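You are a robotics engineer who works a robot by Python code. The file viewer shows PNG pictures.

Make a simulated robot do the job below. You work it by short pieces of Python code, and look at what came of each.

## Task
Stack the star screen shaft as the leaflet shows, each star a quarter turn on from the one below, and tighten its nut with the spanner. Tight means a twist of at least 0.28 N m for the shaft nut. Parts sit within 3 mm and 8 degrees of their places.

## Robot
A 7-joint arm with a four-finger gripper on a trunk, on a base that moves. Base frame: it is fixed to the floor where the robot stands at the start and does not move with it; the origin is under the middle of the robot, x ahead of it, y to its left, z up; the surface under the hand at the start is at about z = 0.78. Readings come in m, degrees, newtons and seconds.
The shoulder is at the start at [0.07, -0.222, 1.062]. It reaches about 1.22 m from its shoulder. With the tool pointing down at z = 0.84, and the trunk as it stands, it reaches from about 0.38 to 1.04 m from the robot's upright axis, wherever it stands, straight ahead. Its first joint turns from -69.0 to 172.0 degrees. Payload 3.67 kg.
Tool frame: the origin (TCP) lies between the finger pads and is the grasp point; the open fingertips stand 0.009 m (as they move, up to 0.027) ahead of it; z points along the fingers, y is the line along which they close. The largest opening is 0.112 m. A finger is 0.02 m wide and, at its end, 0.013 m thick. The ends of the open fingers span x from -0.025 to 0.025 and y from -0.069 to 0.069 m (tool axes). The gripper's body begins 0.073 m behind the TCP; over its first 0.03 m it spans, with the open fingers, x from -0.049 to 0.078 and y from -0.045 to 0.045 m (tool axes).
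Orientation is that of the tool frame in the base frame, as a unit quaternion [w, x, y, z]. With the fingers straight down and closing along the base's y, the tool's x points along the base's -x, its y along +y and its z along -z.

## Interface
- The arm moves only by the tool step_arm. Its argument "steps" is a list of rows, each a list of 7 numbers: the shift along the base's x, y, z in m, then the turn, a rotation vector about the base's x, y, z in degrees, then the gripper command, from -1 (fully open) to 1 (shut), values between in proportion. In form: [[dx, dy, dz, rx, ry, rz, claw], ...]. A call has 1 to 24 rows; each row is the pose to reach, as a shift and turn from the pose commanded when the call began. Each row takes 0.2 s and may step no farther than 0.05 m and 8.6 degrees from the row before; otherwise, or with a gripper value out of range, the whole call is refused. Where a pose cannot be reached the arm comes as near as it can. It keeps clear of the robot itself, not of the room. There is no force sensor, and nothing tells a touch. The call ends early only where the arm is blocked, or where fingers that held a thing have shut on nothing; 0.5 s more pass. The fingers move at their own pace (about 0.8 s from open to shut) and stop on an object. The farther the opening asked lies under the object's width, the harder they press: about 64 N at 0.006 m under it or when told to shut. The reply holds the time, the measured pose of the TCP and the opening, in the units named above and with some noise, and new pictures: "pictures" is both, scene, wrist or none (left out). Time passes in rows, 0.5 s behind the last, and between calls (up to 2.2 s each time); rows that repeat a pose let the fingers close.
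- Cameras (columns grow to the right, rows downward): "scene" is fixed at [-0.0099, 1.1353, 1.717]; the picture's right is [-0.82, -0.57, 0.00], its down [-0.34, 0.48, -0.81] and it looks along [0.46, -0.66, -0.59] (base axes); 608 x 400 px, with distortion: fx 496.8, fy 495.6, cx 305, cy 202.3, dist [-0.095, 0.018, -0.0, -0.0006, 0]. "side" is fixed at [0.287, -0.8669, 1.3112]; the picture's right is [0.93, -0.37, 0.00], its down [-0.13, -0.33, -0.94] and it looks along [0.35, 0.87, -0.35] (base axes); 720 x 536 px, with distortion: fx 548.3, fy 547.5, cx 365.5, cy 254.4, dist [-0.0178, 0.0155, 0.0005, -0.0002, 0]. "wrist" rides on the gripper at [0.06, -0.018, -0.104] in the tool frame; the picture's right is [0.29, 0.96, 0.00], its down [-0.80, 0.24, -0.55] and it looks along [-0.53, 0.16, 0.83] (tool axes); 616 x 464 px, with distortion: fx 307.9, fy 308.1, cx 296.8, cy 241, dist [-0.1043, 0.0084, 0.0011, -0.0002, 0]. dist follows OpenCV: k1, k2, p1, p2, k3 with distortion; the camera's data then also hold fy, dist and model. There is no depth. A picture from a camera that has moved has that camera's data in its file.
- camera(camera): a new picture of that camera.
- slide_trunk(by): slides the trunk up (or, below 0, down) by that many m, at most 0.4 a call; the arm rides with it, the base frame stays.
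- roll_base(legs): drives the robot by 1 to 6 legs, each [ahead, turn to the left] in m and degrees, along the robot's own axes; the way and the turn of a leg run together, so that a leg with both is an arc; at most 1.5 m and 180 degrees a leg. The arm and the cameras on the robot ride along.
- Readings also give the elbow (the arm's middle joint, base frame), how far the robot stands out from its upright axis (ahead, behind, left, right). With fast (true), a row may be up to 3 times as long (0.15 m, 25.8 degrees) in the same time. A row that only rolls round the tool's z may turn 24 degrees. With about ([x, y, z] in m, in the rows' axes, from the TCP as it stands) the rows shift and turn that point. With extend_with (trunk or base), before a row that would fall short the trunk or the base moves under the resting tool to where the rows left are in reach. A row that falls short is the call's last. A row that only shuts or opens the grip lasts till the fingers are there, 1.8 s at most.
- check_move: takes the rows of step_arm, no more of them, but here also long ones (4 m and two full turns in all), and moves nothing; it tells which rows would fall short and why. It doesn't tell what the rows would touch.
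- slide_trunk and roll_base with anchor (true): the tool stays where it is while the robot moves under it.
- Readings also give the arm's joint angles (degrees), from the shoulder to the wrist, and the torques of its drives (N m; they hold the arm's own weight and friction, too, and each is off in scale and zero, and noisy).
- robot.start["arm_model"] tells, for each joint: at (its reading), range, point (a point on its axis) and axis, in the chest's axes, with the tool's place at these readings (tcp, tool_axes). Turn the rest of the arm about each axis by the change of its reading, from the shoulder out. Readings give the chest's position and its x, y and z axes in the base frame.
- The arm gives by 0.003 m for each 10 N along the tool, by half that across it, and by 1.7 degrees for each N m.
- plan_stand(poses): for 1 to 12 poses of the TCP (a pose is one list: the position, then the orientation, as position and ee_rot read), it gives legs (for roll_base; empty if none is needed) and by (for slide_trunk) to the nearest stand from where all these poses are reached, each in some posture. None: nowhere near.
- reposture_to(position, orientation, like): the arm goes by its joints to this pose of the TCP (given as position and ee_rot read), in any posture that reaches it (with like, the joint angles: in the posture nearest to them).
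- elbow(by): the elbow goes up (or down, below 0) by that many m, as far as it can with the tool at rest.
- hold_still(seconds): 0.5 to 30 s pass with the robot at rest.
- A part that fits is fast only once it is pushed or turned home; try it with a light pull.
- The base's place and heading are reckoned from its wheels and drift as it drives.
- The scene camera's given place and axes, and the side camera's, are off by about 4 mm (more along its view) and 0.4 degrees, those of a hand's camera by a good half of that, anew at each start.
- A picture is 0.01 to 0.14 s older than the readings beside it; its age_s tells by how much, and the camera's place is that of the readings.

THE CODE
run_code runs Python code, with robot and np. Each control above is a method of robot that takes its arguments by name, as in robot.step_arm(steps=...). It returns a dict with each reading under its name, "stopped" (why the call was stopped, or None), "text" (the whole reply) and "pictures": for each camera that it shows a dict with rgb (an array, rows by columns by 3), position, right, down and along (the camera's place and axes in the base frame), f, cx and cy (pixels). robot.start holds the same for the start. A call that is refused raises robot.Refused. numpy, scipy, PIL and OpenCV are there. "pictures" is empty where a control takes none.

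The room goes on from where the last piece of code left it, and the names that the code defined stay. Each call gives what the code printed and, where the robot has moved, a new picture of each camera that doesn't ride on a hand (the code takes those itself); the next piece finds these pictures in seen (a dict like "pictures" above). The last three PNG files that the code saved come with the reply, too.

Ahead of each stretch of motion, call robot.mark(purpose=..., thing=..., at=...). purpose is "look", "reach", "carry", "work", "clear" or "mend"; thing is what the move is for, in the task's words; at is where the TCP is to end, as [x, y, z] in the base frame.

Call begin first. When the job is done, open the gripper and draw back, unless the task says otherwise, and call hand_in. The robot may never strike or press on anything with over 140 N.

Request:
begin()

```text
The code runs in /workdir/runs/start0.
clock: 0.0
position: [0.4497, 0.2959, 1.2952]
ee_rot: [0.0, 0.0, 1.0, 0.0]
gripper_width: 0.1119
joint angles: [130.2, -1.6, 101.6, 85.1, 130.0, 101.0, -85.0]
joint torques: [49.71, 14.97, 15.68, -8.46, -0.06, 0.28, 0.03]
elbow: [0.4652, -0.1719, 1.4048]
trunk travel left (down, up): [-0.51, 0.33]
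robot x, y, heading: [-0.0037, 0.0031, -0.1]
stands out: [0.55, 0.28, 0.374, 0.3]
chest position: [-0.0002, -0.0007, 1.061]
chest axes: [[1.0, 0.0, -0.0002], [0.0, 1.0, 0.0001], [0.0002, -0.0001, 1.0]]
at 0 s; pictures: scene, side
```

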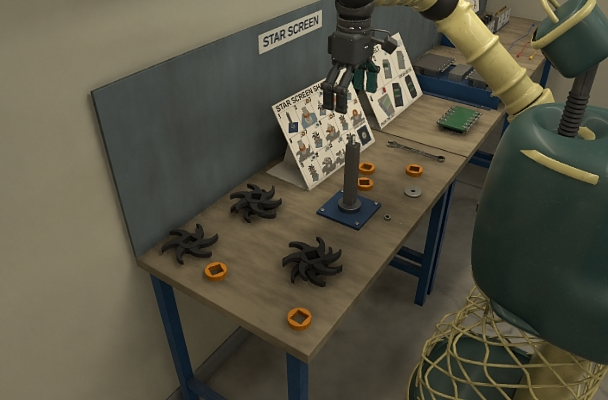

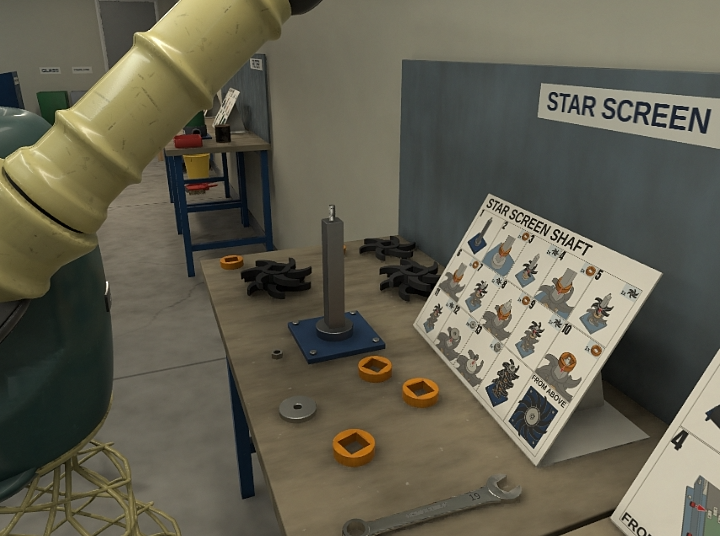

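```python
import cv2, json
from PIL import Image
print({k:v for k,v in robot.start.items() if k not in('pictures',)})
P={}
for c in ['scene','side','wrist']:
    r=robot.camera(camera=c); P[c]=r['pictures'][c]
    print({k:v for k,v in P[c].items() if k!='rgb'})
def save(im,name,box=None,s=1):
    if isinstance(im,dict): im=im['rgb']
    if box: im=im[box[1]:box[3],box[0]:box[2]]
    if s!=1: im=cv2.resize(im,None,fx=s,fy=s,interpolation=cv2.INTER_CUBIC)
    Image.fromarray(im).save(name)
save(P['wrist'],'w.png',s=2)
save(P['side'],'s.png',(400,180,680,480),4)
save(P['scene'],'c.png',(130,60,480,380),3)
```

```text
{'stopped': None, 'text': 'clock: 0.0\nposition: [0.4497, 0.2959, 1.2952]\nee_rot: [0.0, 0.0, 1.0, 0.0]\ngripper_width: 0.1119\njoint angles: [130.2, -1.6, 101.6, 85.1, 130.0, 101.0, -85.0]\njoint torques: [49.71, 14.97, 15.68, -8.46, -0.06, 0.28, 0.03]\nelbow: [0.4652, -0.1719, 1.4048]\ntrunk travel left (down, up): [-0.51, 0.33]\nrobot x, y, heading: [-0.0037, 0.0031, -0.1]\nstands out: [0.55, 0.28, 0.374, 0.3]\nchest position: [-0.0002, -0.0007, 1.061]\nchest axes: [[1.0, 0.0, -0.0002], [0.0, 1.0, 0.0001], [0.0002, -0.0001, 1.0]]', 'clock': 0.0, 'position': [0.4497, 0.2959, 1.2952], 'ee_rot': [0.0, 0.0, 1.0, 0.0], 'gripper_width': 0.1119, 'joint angles': [130.2, -1.6, 101.6, 85.1, 130.0, 101.0, -85.0], 'joint torques': [49.71, 14.97, 15.68, -8.46, -0.06, 0.28, 0.03], 'elbow': [0.4652, -0.1719, 1.4048], 'trunk travel left (down, up)': [-0.51, 0.33], 'robot x, y, heading': [-0.0037, 0.0031, -0.1], 'stands out': [0.55, 0.28, 0.374, 0.3], 'chest position': [-0.0002, -0.0007, 1.061], 'chest axes': [[1.0, 0.0, -0.0002], [0.0, 1.0, 0.0001], [0.0002, -0.0001, 1.0]], 'arm_model': {'at': [130.16, -1.61, 101.63, 85.08, 129.97, 101.02, -85.03], 'range': [[-66.0, 170.0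], [-23.0, 147.0], [-147.0, 147.0], [2.0, 144.0], [-164.0, 164.0], [-115.0, 115.0], [-172.0, 172.0]], 'point': [[0.0698, -0.1361, 0.0001], [0.0698, -0.2214, 0.0001], [0.189, -0.217, 0.1007], [0.4615, -0.171, 0.3404], [0.4768, -0.0228, 0.3928], [0.449, 0.2964, 0.4552], [0.449, 0.2964, 0.4002]], 'axis': [[0.0, -1.0, 0.0001], [0.645, -0.0001, -0.7642], [0.7639, 0.0282, 0.6448], [-0.6274, -0.2015, 0.7521], [-0.085, 0.9779, 0.1911], [-0.9962, -0.0866, -0.0003], [0.0003, 0.0, -1.0]], 'slides': [False, False, False, False, False, False, False], 'tcp': [0.4491, 0.2964, 0.2337], 'tool_axes': [[-1.0, 0.0001, -0.0003], [0.0001, 1.0, 0.0], [0.0003, 0.0, -1.0]]}}
{'position': array([-0.0099,  1.1353,  1.717 ]), 'right': array([-0.8189, -0.5739,  0.    ]), 'down': array([-0.3393,  0.4841, -0.8065]), 'along': array([ 0.4629, -0.6605, -0.5912]), 'f': 496.8, 'cx': 305.0, 'cy': 202.3, 'fy': 495.6, 'dist': array([-0.095 ,  0.018 , -0.    , -0.0006,  0.    ]), 'model': 'radial', 'age_s': 0.127}
{'position': array([ 0.287 , -0.8669,  1.3112]), 'right': array([ 0.9284, -0.3715,  0.    ]), 'down': array([-0.1315, -0.3287, -0.9352]), 'along': array([ 0.3474,  0.8683, -0.3541]), 'f': 548.3, 'cx': 365.5, 'cy': 254.4, 'fy': 547.5, 'dist': array([-0.0178,  0.0155,  0.0005, -0.0002,  0.    ]), 'model': 'radial', 'age_s': 0.121}
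{'position': array([0.389 , 0.2768, 1.3996]), 'right': array([-0.2886,  0.9574,  0.0011]), 'down': array([0.7974, 0.2397, 0.5539]), 'along': array([ 0.5301,  0.1608, -0.8326]), 'f': 307.9, 'cx': 296.8, 'cy': 241.0, 'fy': 308.1, 'dist': array([-0.1043,  0.0084,  0.0011, -0.0002,  0.    ]), 'model': 'radial', 'age_s': 0.13}
at 0 s; pictures: w.png, s.png, c.png
```

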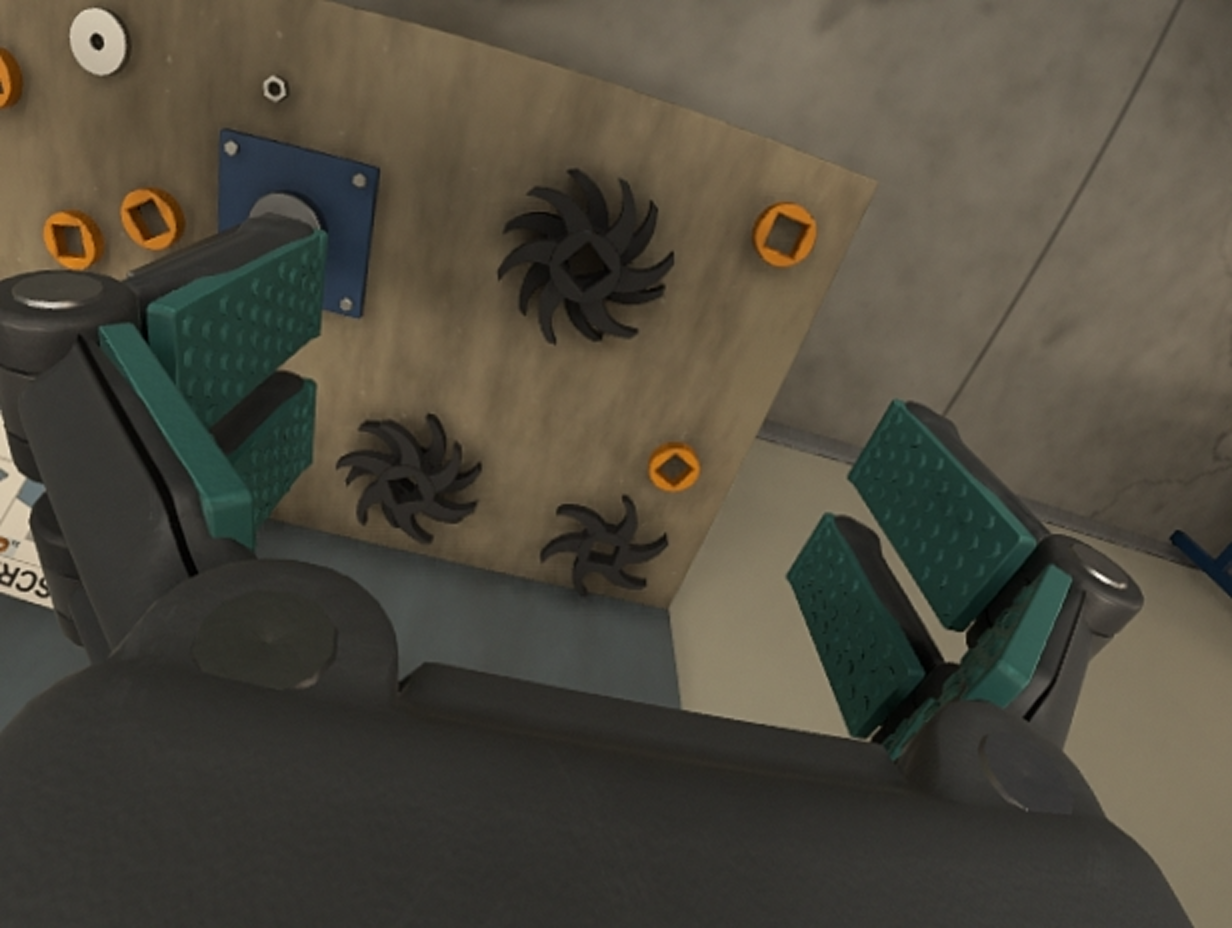

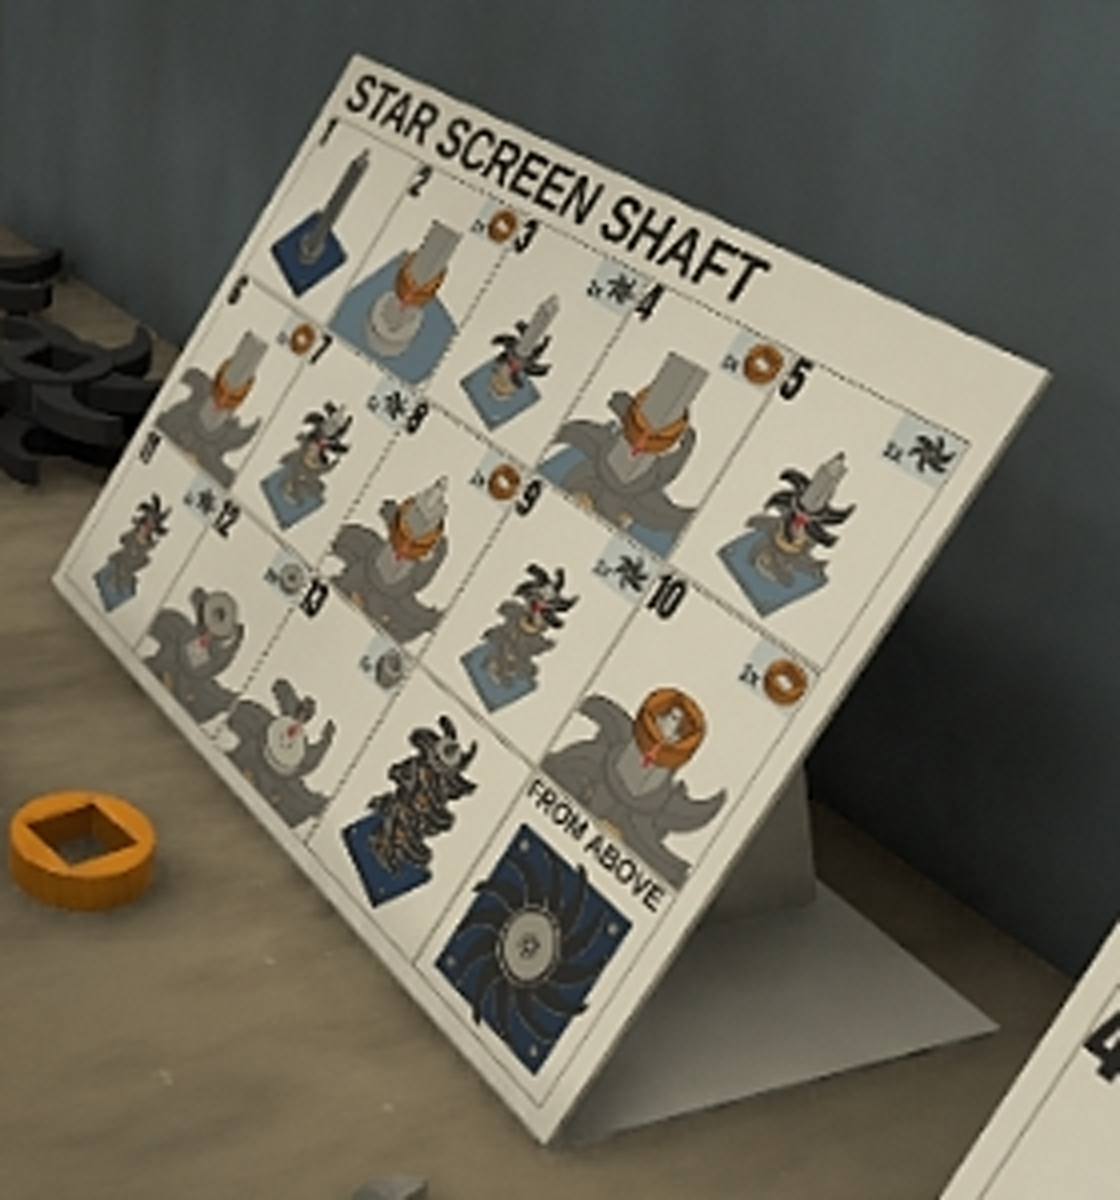

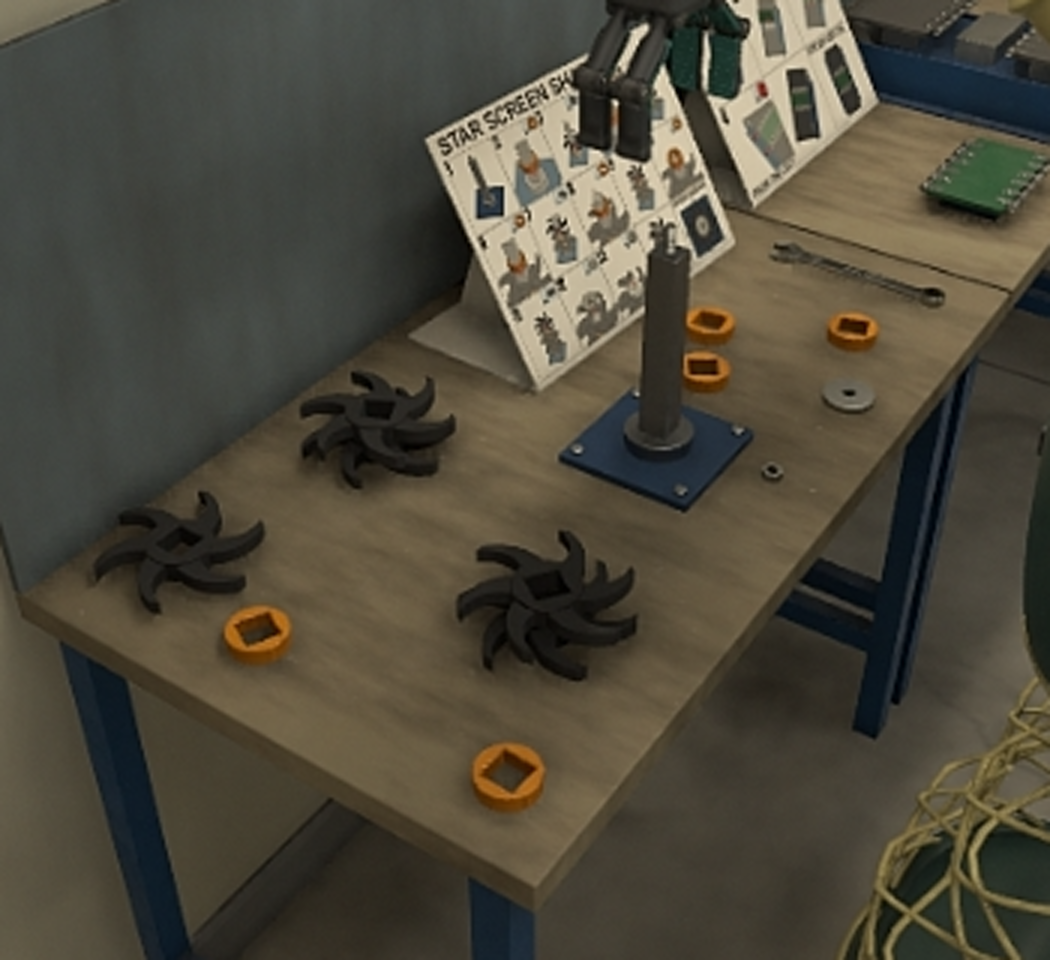

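```python
def avg(c,n=8):
    ps=[robot.camera(camera=c)['pictures'][c] for _ in range(n)]
    p=dict(ps[-1]); p['rgb']=np.clip(np.mean([q['rgb'].astype(float) for q in ps],0)+.5,0,255).astype(np.uint8)
    for k in ['position','right','down','along']: p[k]=np.mean([q[k] for q in ps],0)
    return p
P={c:avg(c,10) for c in ['scene','side','wrist']}
P0=P
src=np.float32([[400+357/4,180+54/4],[400+1050/4,180+372/4],[400+545/4,180+1143/4],[400+52/4,180+580/4]])
dst=np.float32([[0,0],[1500,0],[1500,1000],[0,1000]])
H=cv2.getPerspectiveTransform(src,dst)
Image.fromarray(cv2.warpPerspective(P['side']['rgb'],H,(1500,1000),flags=cv2.INTER_LANCZOS4)).save('l.png')
def gam(im,g=0.6):
    if isinstance(im,dict): im=im['rgb']
    return (255*(im/255.)**g).astype(np.uint8)
save(gam(P['wrist']),'w.png',(150,70,430,310),5)
save(gam(P['side']),'s.png',(200,190,480,480),4)
print(robot.camera(camera='wrist')['text'])
```

```text
taken
at 0 s; pictures: l.png, w.png, s.png
```

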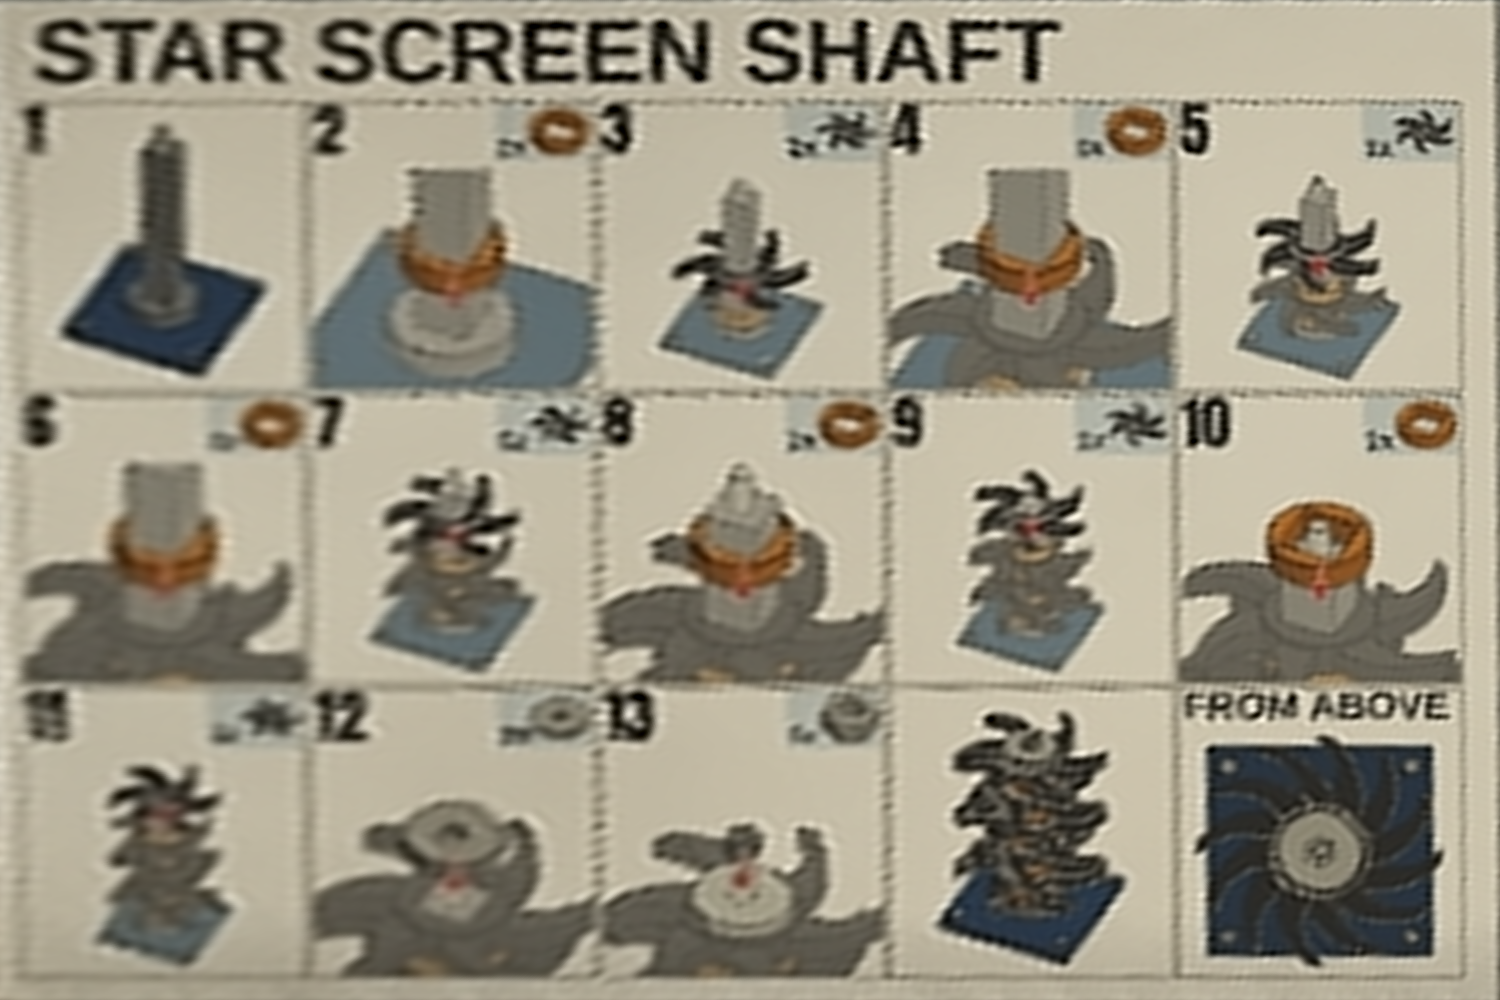

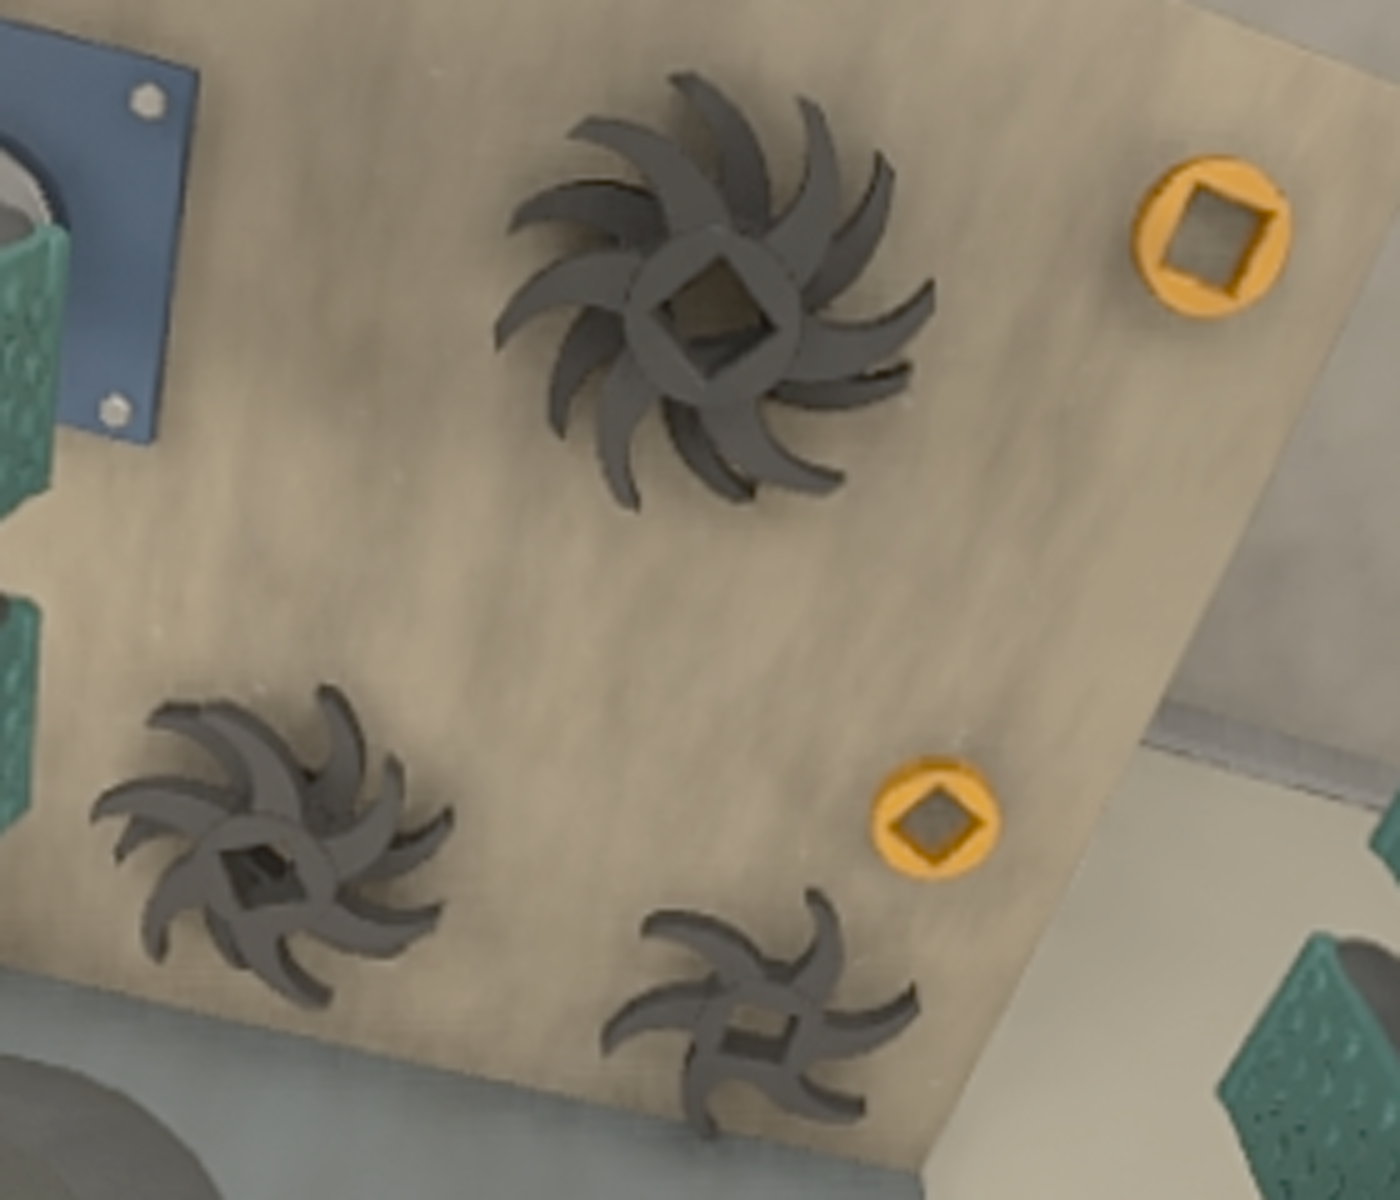

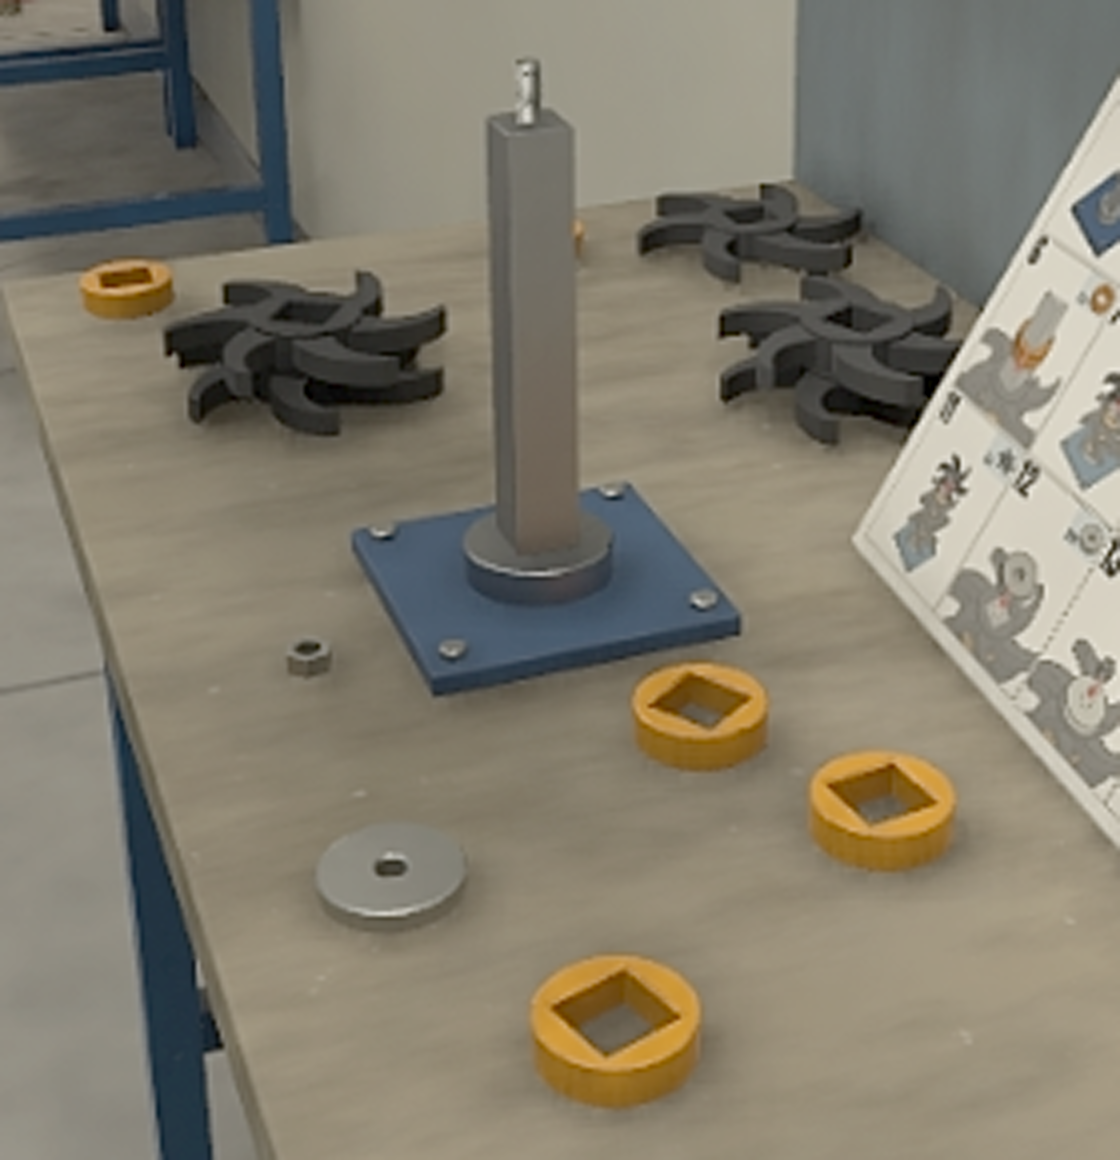

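```python
from scipy.spatial.transform import Rotation as Rot
from scipy.optimize import least_squares
from PIL import ImageDraw
def KK(p): return np.array([[p['f'],0,p['cx']],[0,p['fy'],p['cy']],[0,0,1.]])
def RR(p):
    M=np.array([p['right'],p['down'],p['along']],float); u,_,v=np.linalg.svd(M); return u@v
def proj(p,X):
    X=np.asarray(X,float); Y=(X.reshape(-1,3)-p['position'])@RR(p).T
    x=Y[:,0]/Y[:,2]; y=Y[:,1]/Y[:,2]; k1,k2,p1,p2,k3=p['dist']; r2=x*x+y*y
    f=1+k1*r2+k2*r2*r2+k3*r2**3
    xd=x*f+2*p1*x*y+p2*(r2+2*x*x); yd=y*f+p1*(r2+2*y*y)+2*p2*x*y
    return np.stack([p['f']*xd+p['cx'],p['fy']*yd+p['cy']],-1).reshape(X.shape[:-1]+(2,))
def ray(p,uv):
    n=cv2.undistortPointsIter(np.array(uv,float).reshape(-1,1,2),KK(p),np.array(p['dist'],float),None,None,(3,100,1e-10)).reshape(-1,2) if hasattr(cv2,'undistortPointsIter') else cv2.undistortPoints(np.array(uv,float).reshape(-1,1,2),KK(p),np.array(p['dist'],float),criteria=(3,100,1e-10)).reshape(-1,2)
    d=np.c_[n,np.ones(len(n))]@RR(p); d/=np.linalg.norm(d,axis=1)[:,None]
    return d[0] if np.ndim(uv)==1 else d
def onz(p,uv,z):
    d=ray(p,uv); t=(z-p['position'][2])/d[...,2]; return p['position']+d*np.asarray(t)[...,None]
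def tri(obs):
    A=np.zeros((3,3));b=np.zeros(3)
    for p,uv in obs:
        d=ray(p,uv);M=np.eye(3)-np.outer(d,d);A+=M;b+=M@p['position']
    X=np.linalg.solve(A,b)
    return X,[np.round(proj(p,X)-uv,1) for p,uv in obs]
def zoom(p,name,box,s,g=0.7,lines=None,pts=None,grid=10):
    im=gam(p,g)[box[1]:box[3],box[0]:box[2]]
    im=Image.fromarray(cv2.resize(im,None,fx=s,fy=s,interpolation=cv2.INTER_CUBIC)); d=ImageDraw.Draw(im)
    T=lambda uv:((uv[0]-box[0]+.5)*s-.5,(uv[1]-box[1]+.5)*s-.5)
    if grid:
        for u in range(-(-box[0]//grid)*grid,box[2],grid):
            x=T((u,0))[0]; d.line([(x,0),(x,7)],fill=(255,255,0)); d.text((x+2,7),str(u),fill=(255,255,0))
        for v in range(-(-box[1]//grid)*grid,box[3],grid):
            y=T((0,v))[1]; d.line([(0,y),(7,y)],fill=(255,255,0)); d.text((9,y-5),str(v),fill=(255,255,0))
    for L in (lines or []):
        d.line([T(q) for q in proj(p,np.array(L))],fill=(0,255,0),width=1)
    for X in (pts if pts is not None else []):
        x,y=T(proj(p,np.array(X))); d.ellipse([x-2,y-2,x+2,y+2],outline=(255,0,0))
    if name: im.save(name)
    return im
def unz(xy,box,s): return (np.array(xy,float)+.5)/s-.5+np.array(box[:2])
def ortho(p,c,half,z,res=0.0002,g=0.7):
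    # top view: up = +x, left = +y
    n=int(round(2*half/res)); a=(np.arange(n)-(n-1)/2)*res
    X=np.stack([c[0]-a[:,None]+0*a[None,:],c[1]-a[None,:]+0*a[:,None],np.full((n,n),z)],-1)
    uv=proj(p,X).astype(np.float32)
    return cv2.remap(gam(p,g),uv[...,0],uv[...,1],cv2.INTER_CUBIC)
np.set_printoptions(precision=4,suppress=True,linewidth=150)
zoom(P['scene'],'c.png',(300,120,460,240),8)
zoom(P['side'],'s.png',(260,290,450,475),7)
zoom(P['wrist'],'w.png',(0,0,200,170),7)
```

```text
at 0 s; pictures: c.png, s.png, w.png
```

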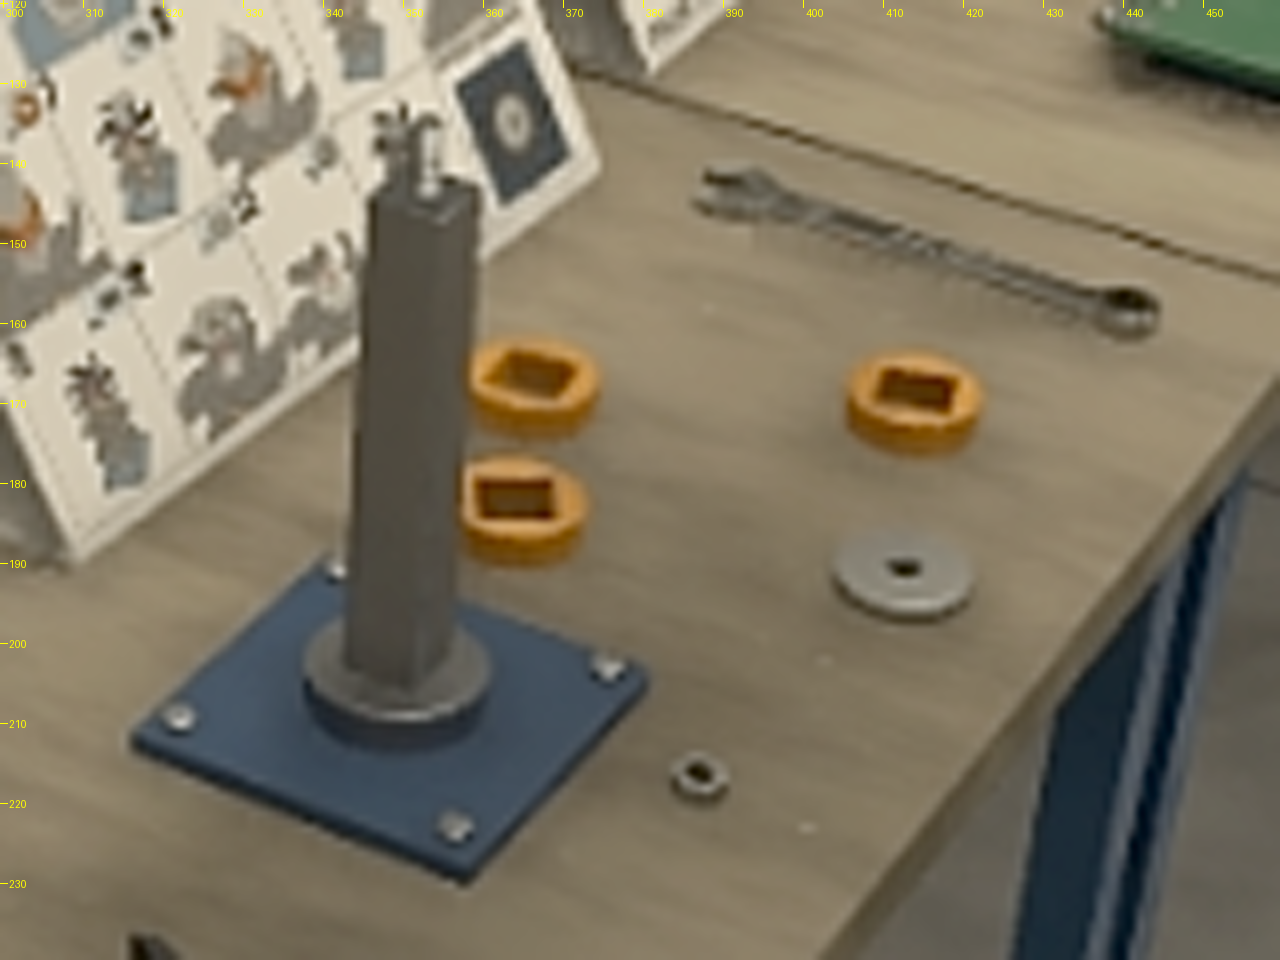

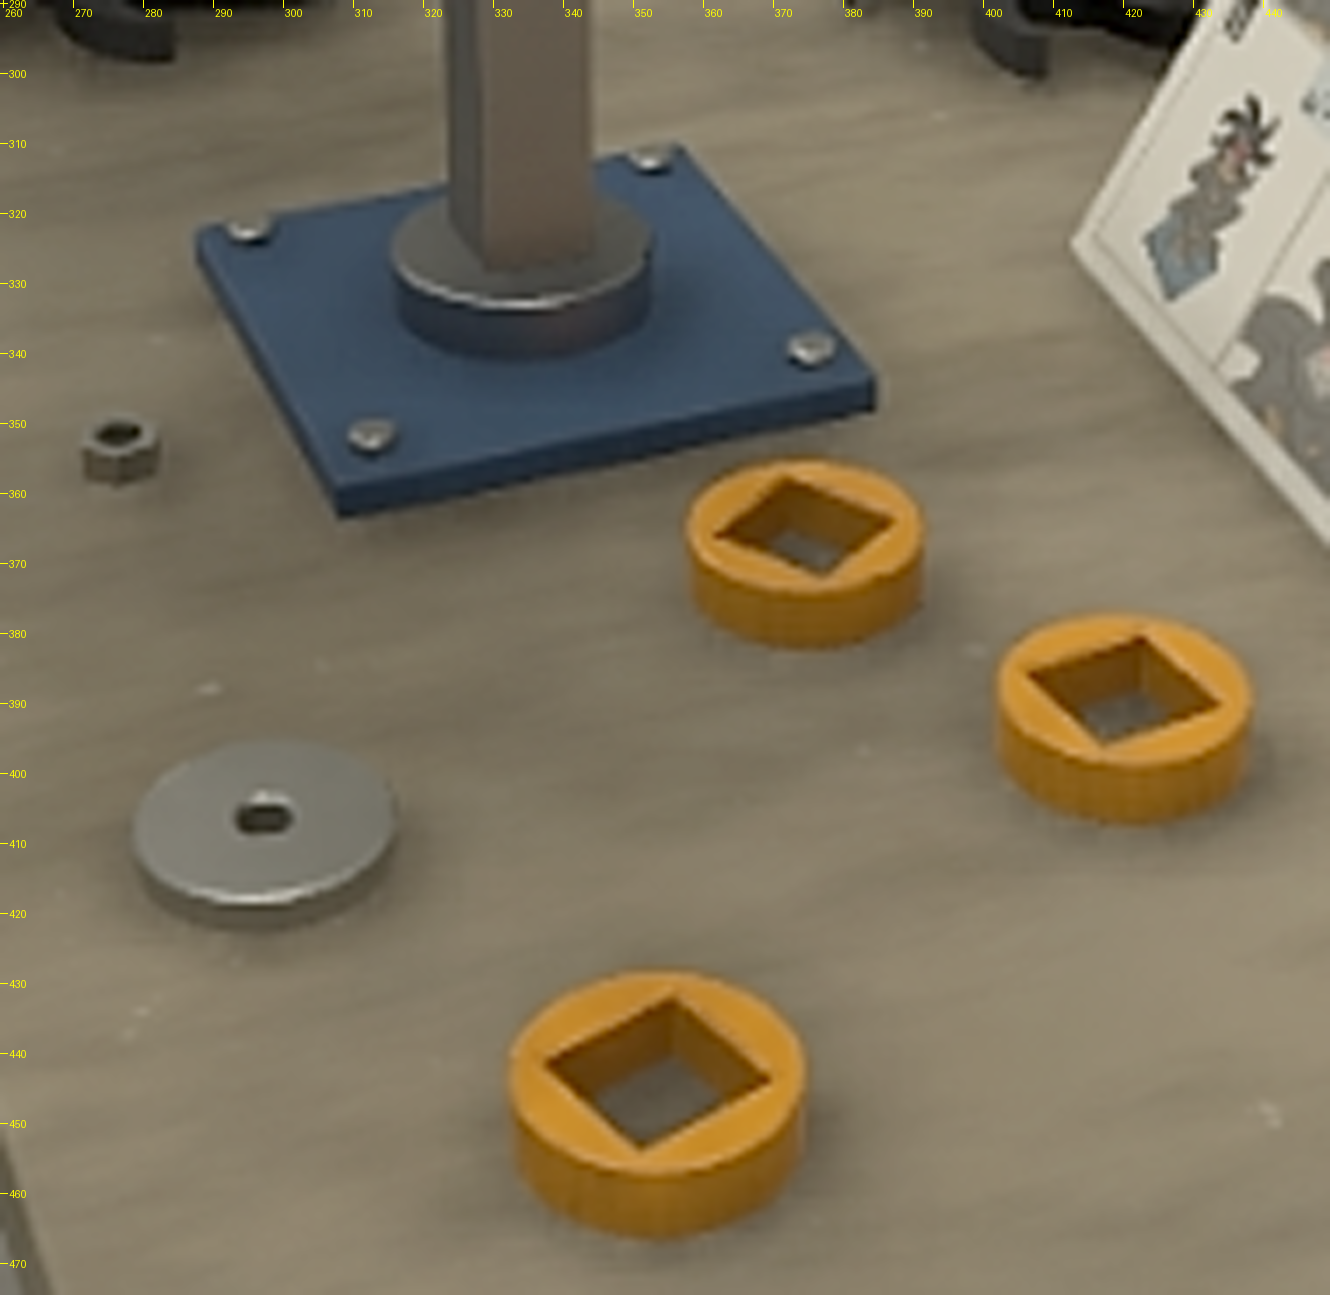

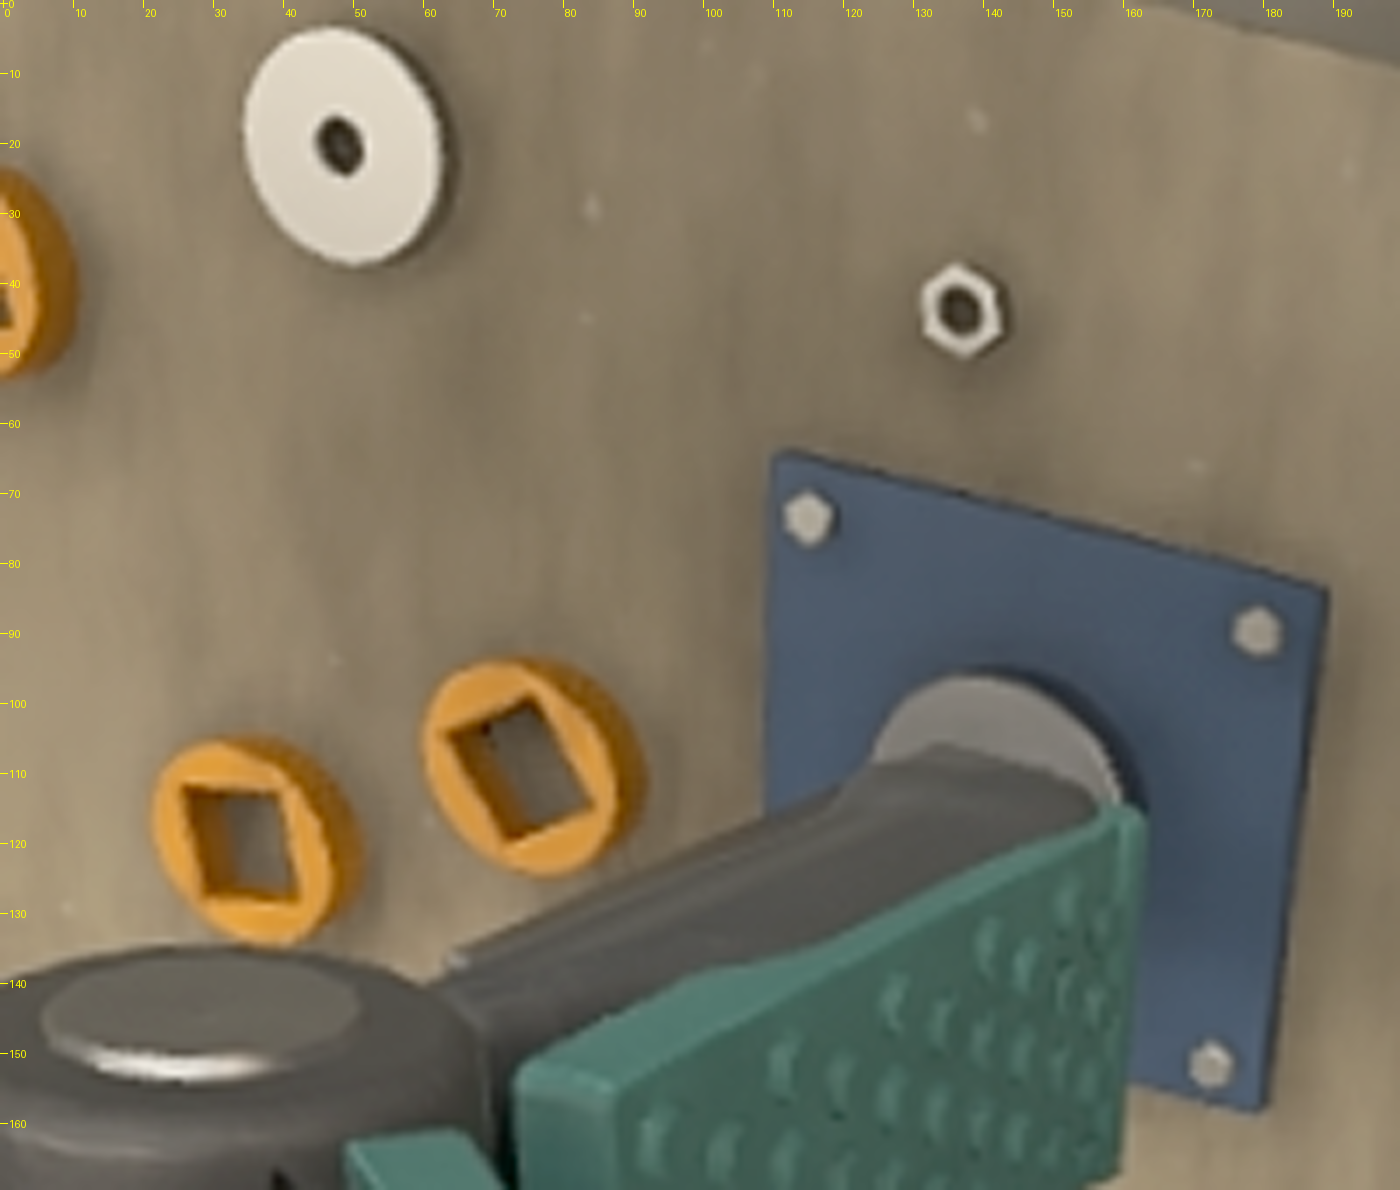

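```python
C=lambda x,y:unz((x,y),(300,120),8); S=lambda x,y:unz((x,y),(260,290),7); W=lambda x,y:unz((x,y),(0,0),7)
pts={
'washer':dict(scene=C(904,568),side=S(264,816),wrist=W(340,146)),
'nut':dict(scene=C(699,773),side=S(119,433),wrist=W(960,310)),
'b--':dict(scene=C(608,665),side=S(371,433),wrist=W(808,517)),
'b-+':dict(scene=C(455,825),side=S(247,226),wrist=W(1257,631)),
'b++':dict(scene=C(179,716),side=S(649,157),wrist=W(1211,1065)),
'b+-':dict(side=S(811,346),scene=C(341,568)),
'spA':dict(scene=C(516,499),side=S(805,526),wrist=W(520,769)),
'spB':dict(scene=C(531,374),side=S(1124,689),wrist=W(241,843)),
'spC':dict(scene=C(915,390),side=S(657,1071)),
'dot1':dict(scene=C(824,660),side=S(208,688),wrist=W(592,207)),
'dot2':dict(scene=C(806,827),wrist=W(977,120)),
}
for k,o in pts.items():
    print(k,*tri([(P[c],uv) for c,uv in o.items()]))
zoom(P['scene'],'c.png',(130,170,360,370),6)
zoom(P['side'],'s.png',(190,195,450,310),6)
zoom(P['side'],'s2.png',(330,450,550,536),7)
```

```text
washer [ 0.4569 -0.1634  0.7884] [array([3. , 0.1]), array([ 1.8, -1.2]), array([2.5, 3.8])]
nut [0.4636 0.0079 0.7887] [array([ 3. , -0.1]), array([ 1.2, -0.3]), array([2.5, 3.9])]
b-- [ 0.5222 -0.0263  0.7947] [array([ 2.9, -0.1]), array([ 1.2, -0.3]), array([2.7, 3.7])]
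b-+ [0.5215 0.0955 0.7945] [array([ 2.8, -0.2]), array([1. , 0.2]), array([2.5, 3.5])]
b++ [0.6446 0.0958 0.7927] [array([ 2.7, -0.3]), array([0.9, 0.5]), array([2.7, 3.1])]
b+- [ 0.649  -0.0191  0.7916] [array([ 1.2, -1. ]), array([0.6, 0.7])]
spA [ 0.6093 -0.1087  0.7943] [array([ 3., -0.]), array([ 1. , -0.2]), array([3. , 3.9])]
spB [ 0.6517 -0.1992  0.7937] [array([3.1, 0.1]), array([ 1.1, -0.5]), array([3.2, 4.1])]
spC [ 0.5104 -0.2772  0.7922] [array([1.5, 1.2]), array([ 3.8, -2.8])]
dot1 [ 0.4604 -0.0978  0.7792] [array([3. , 0.2]), array([ 1.7, -1. ]), array([2.4, 3.8])]
dot2 [0.4205 0.0032 0.7794] [array([ 2.6, -0.2]), array([2.1, 4.7])]
at 0 s; pictures: c.png, s.png, s2.png
```

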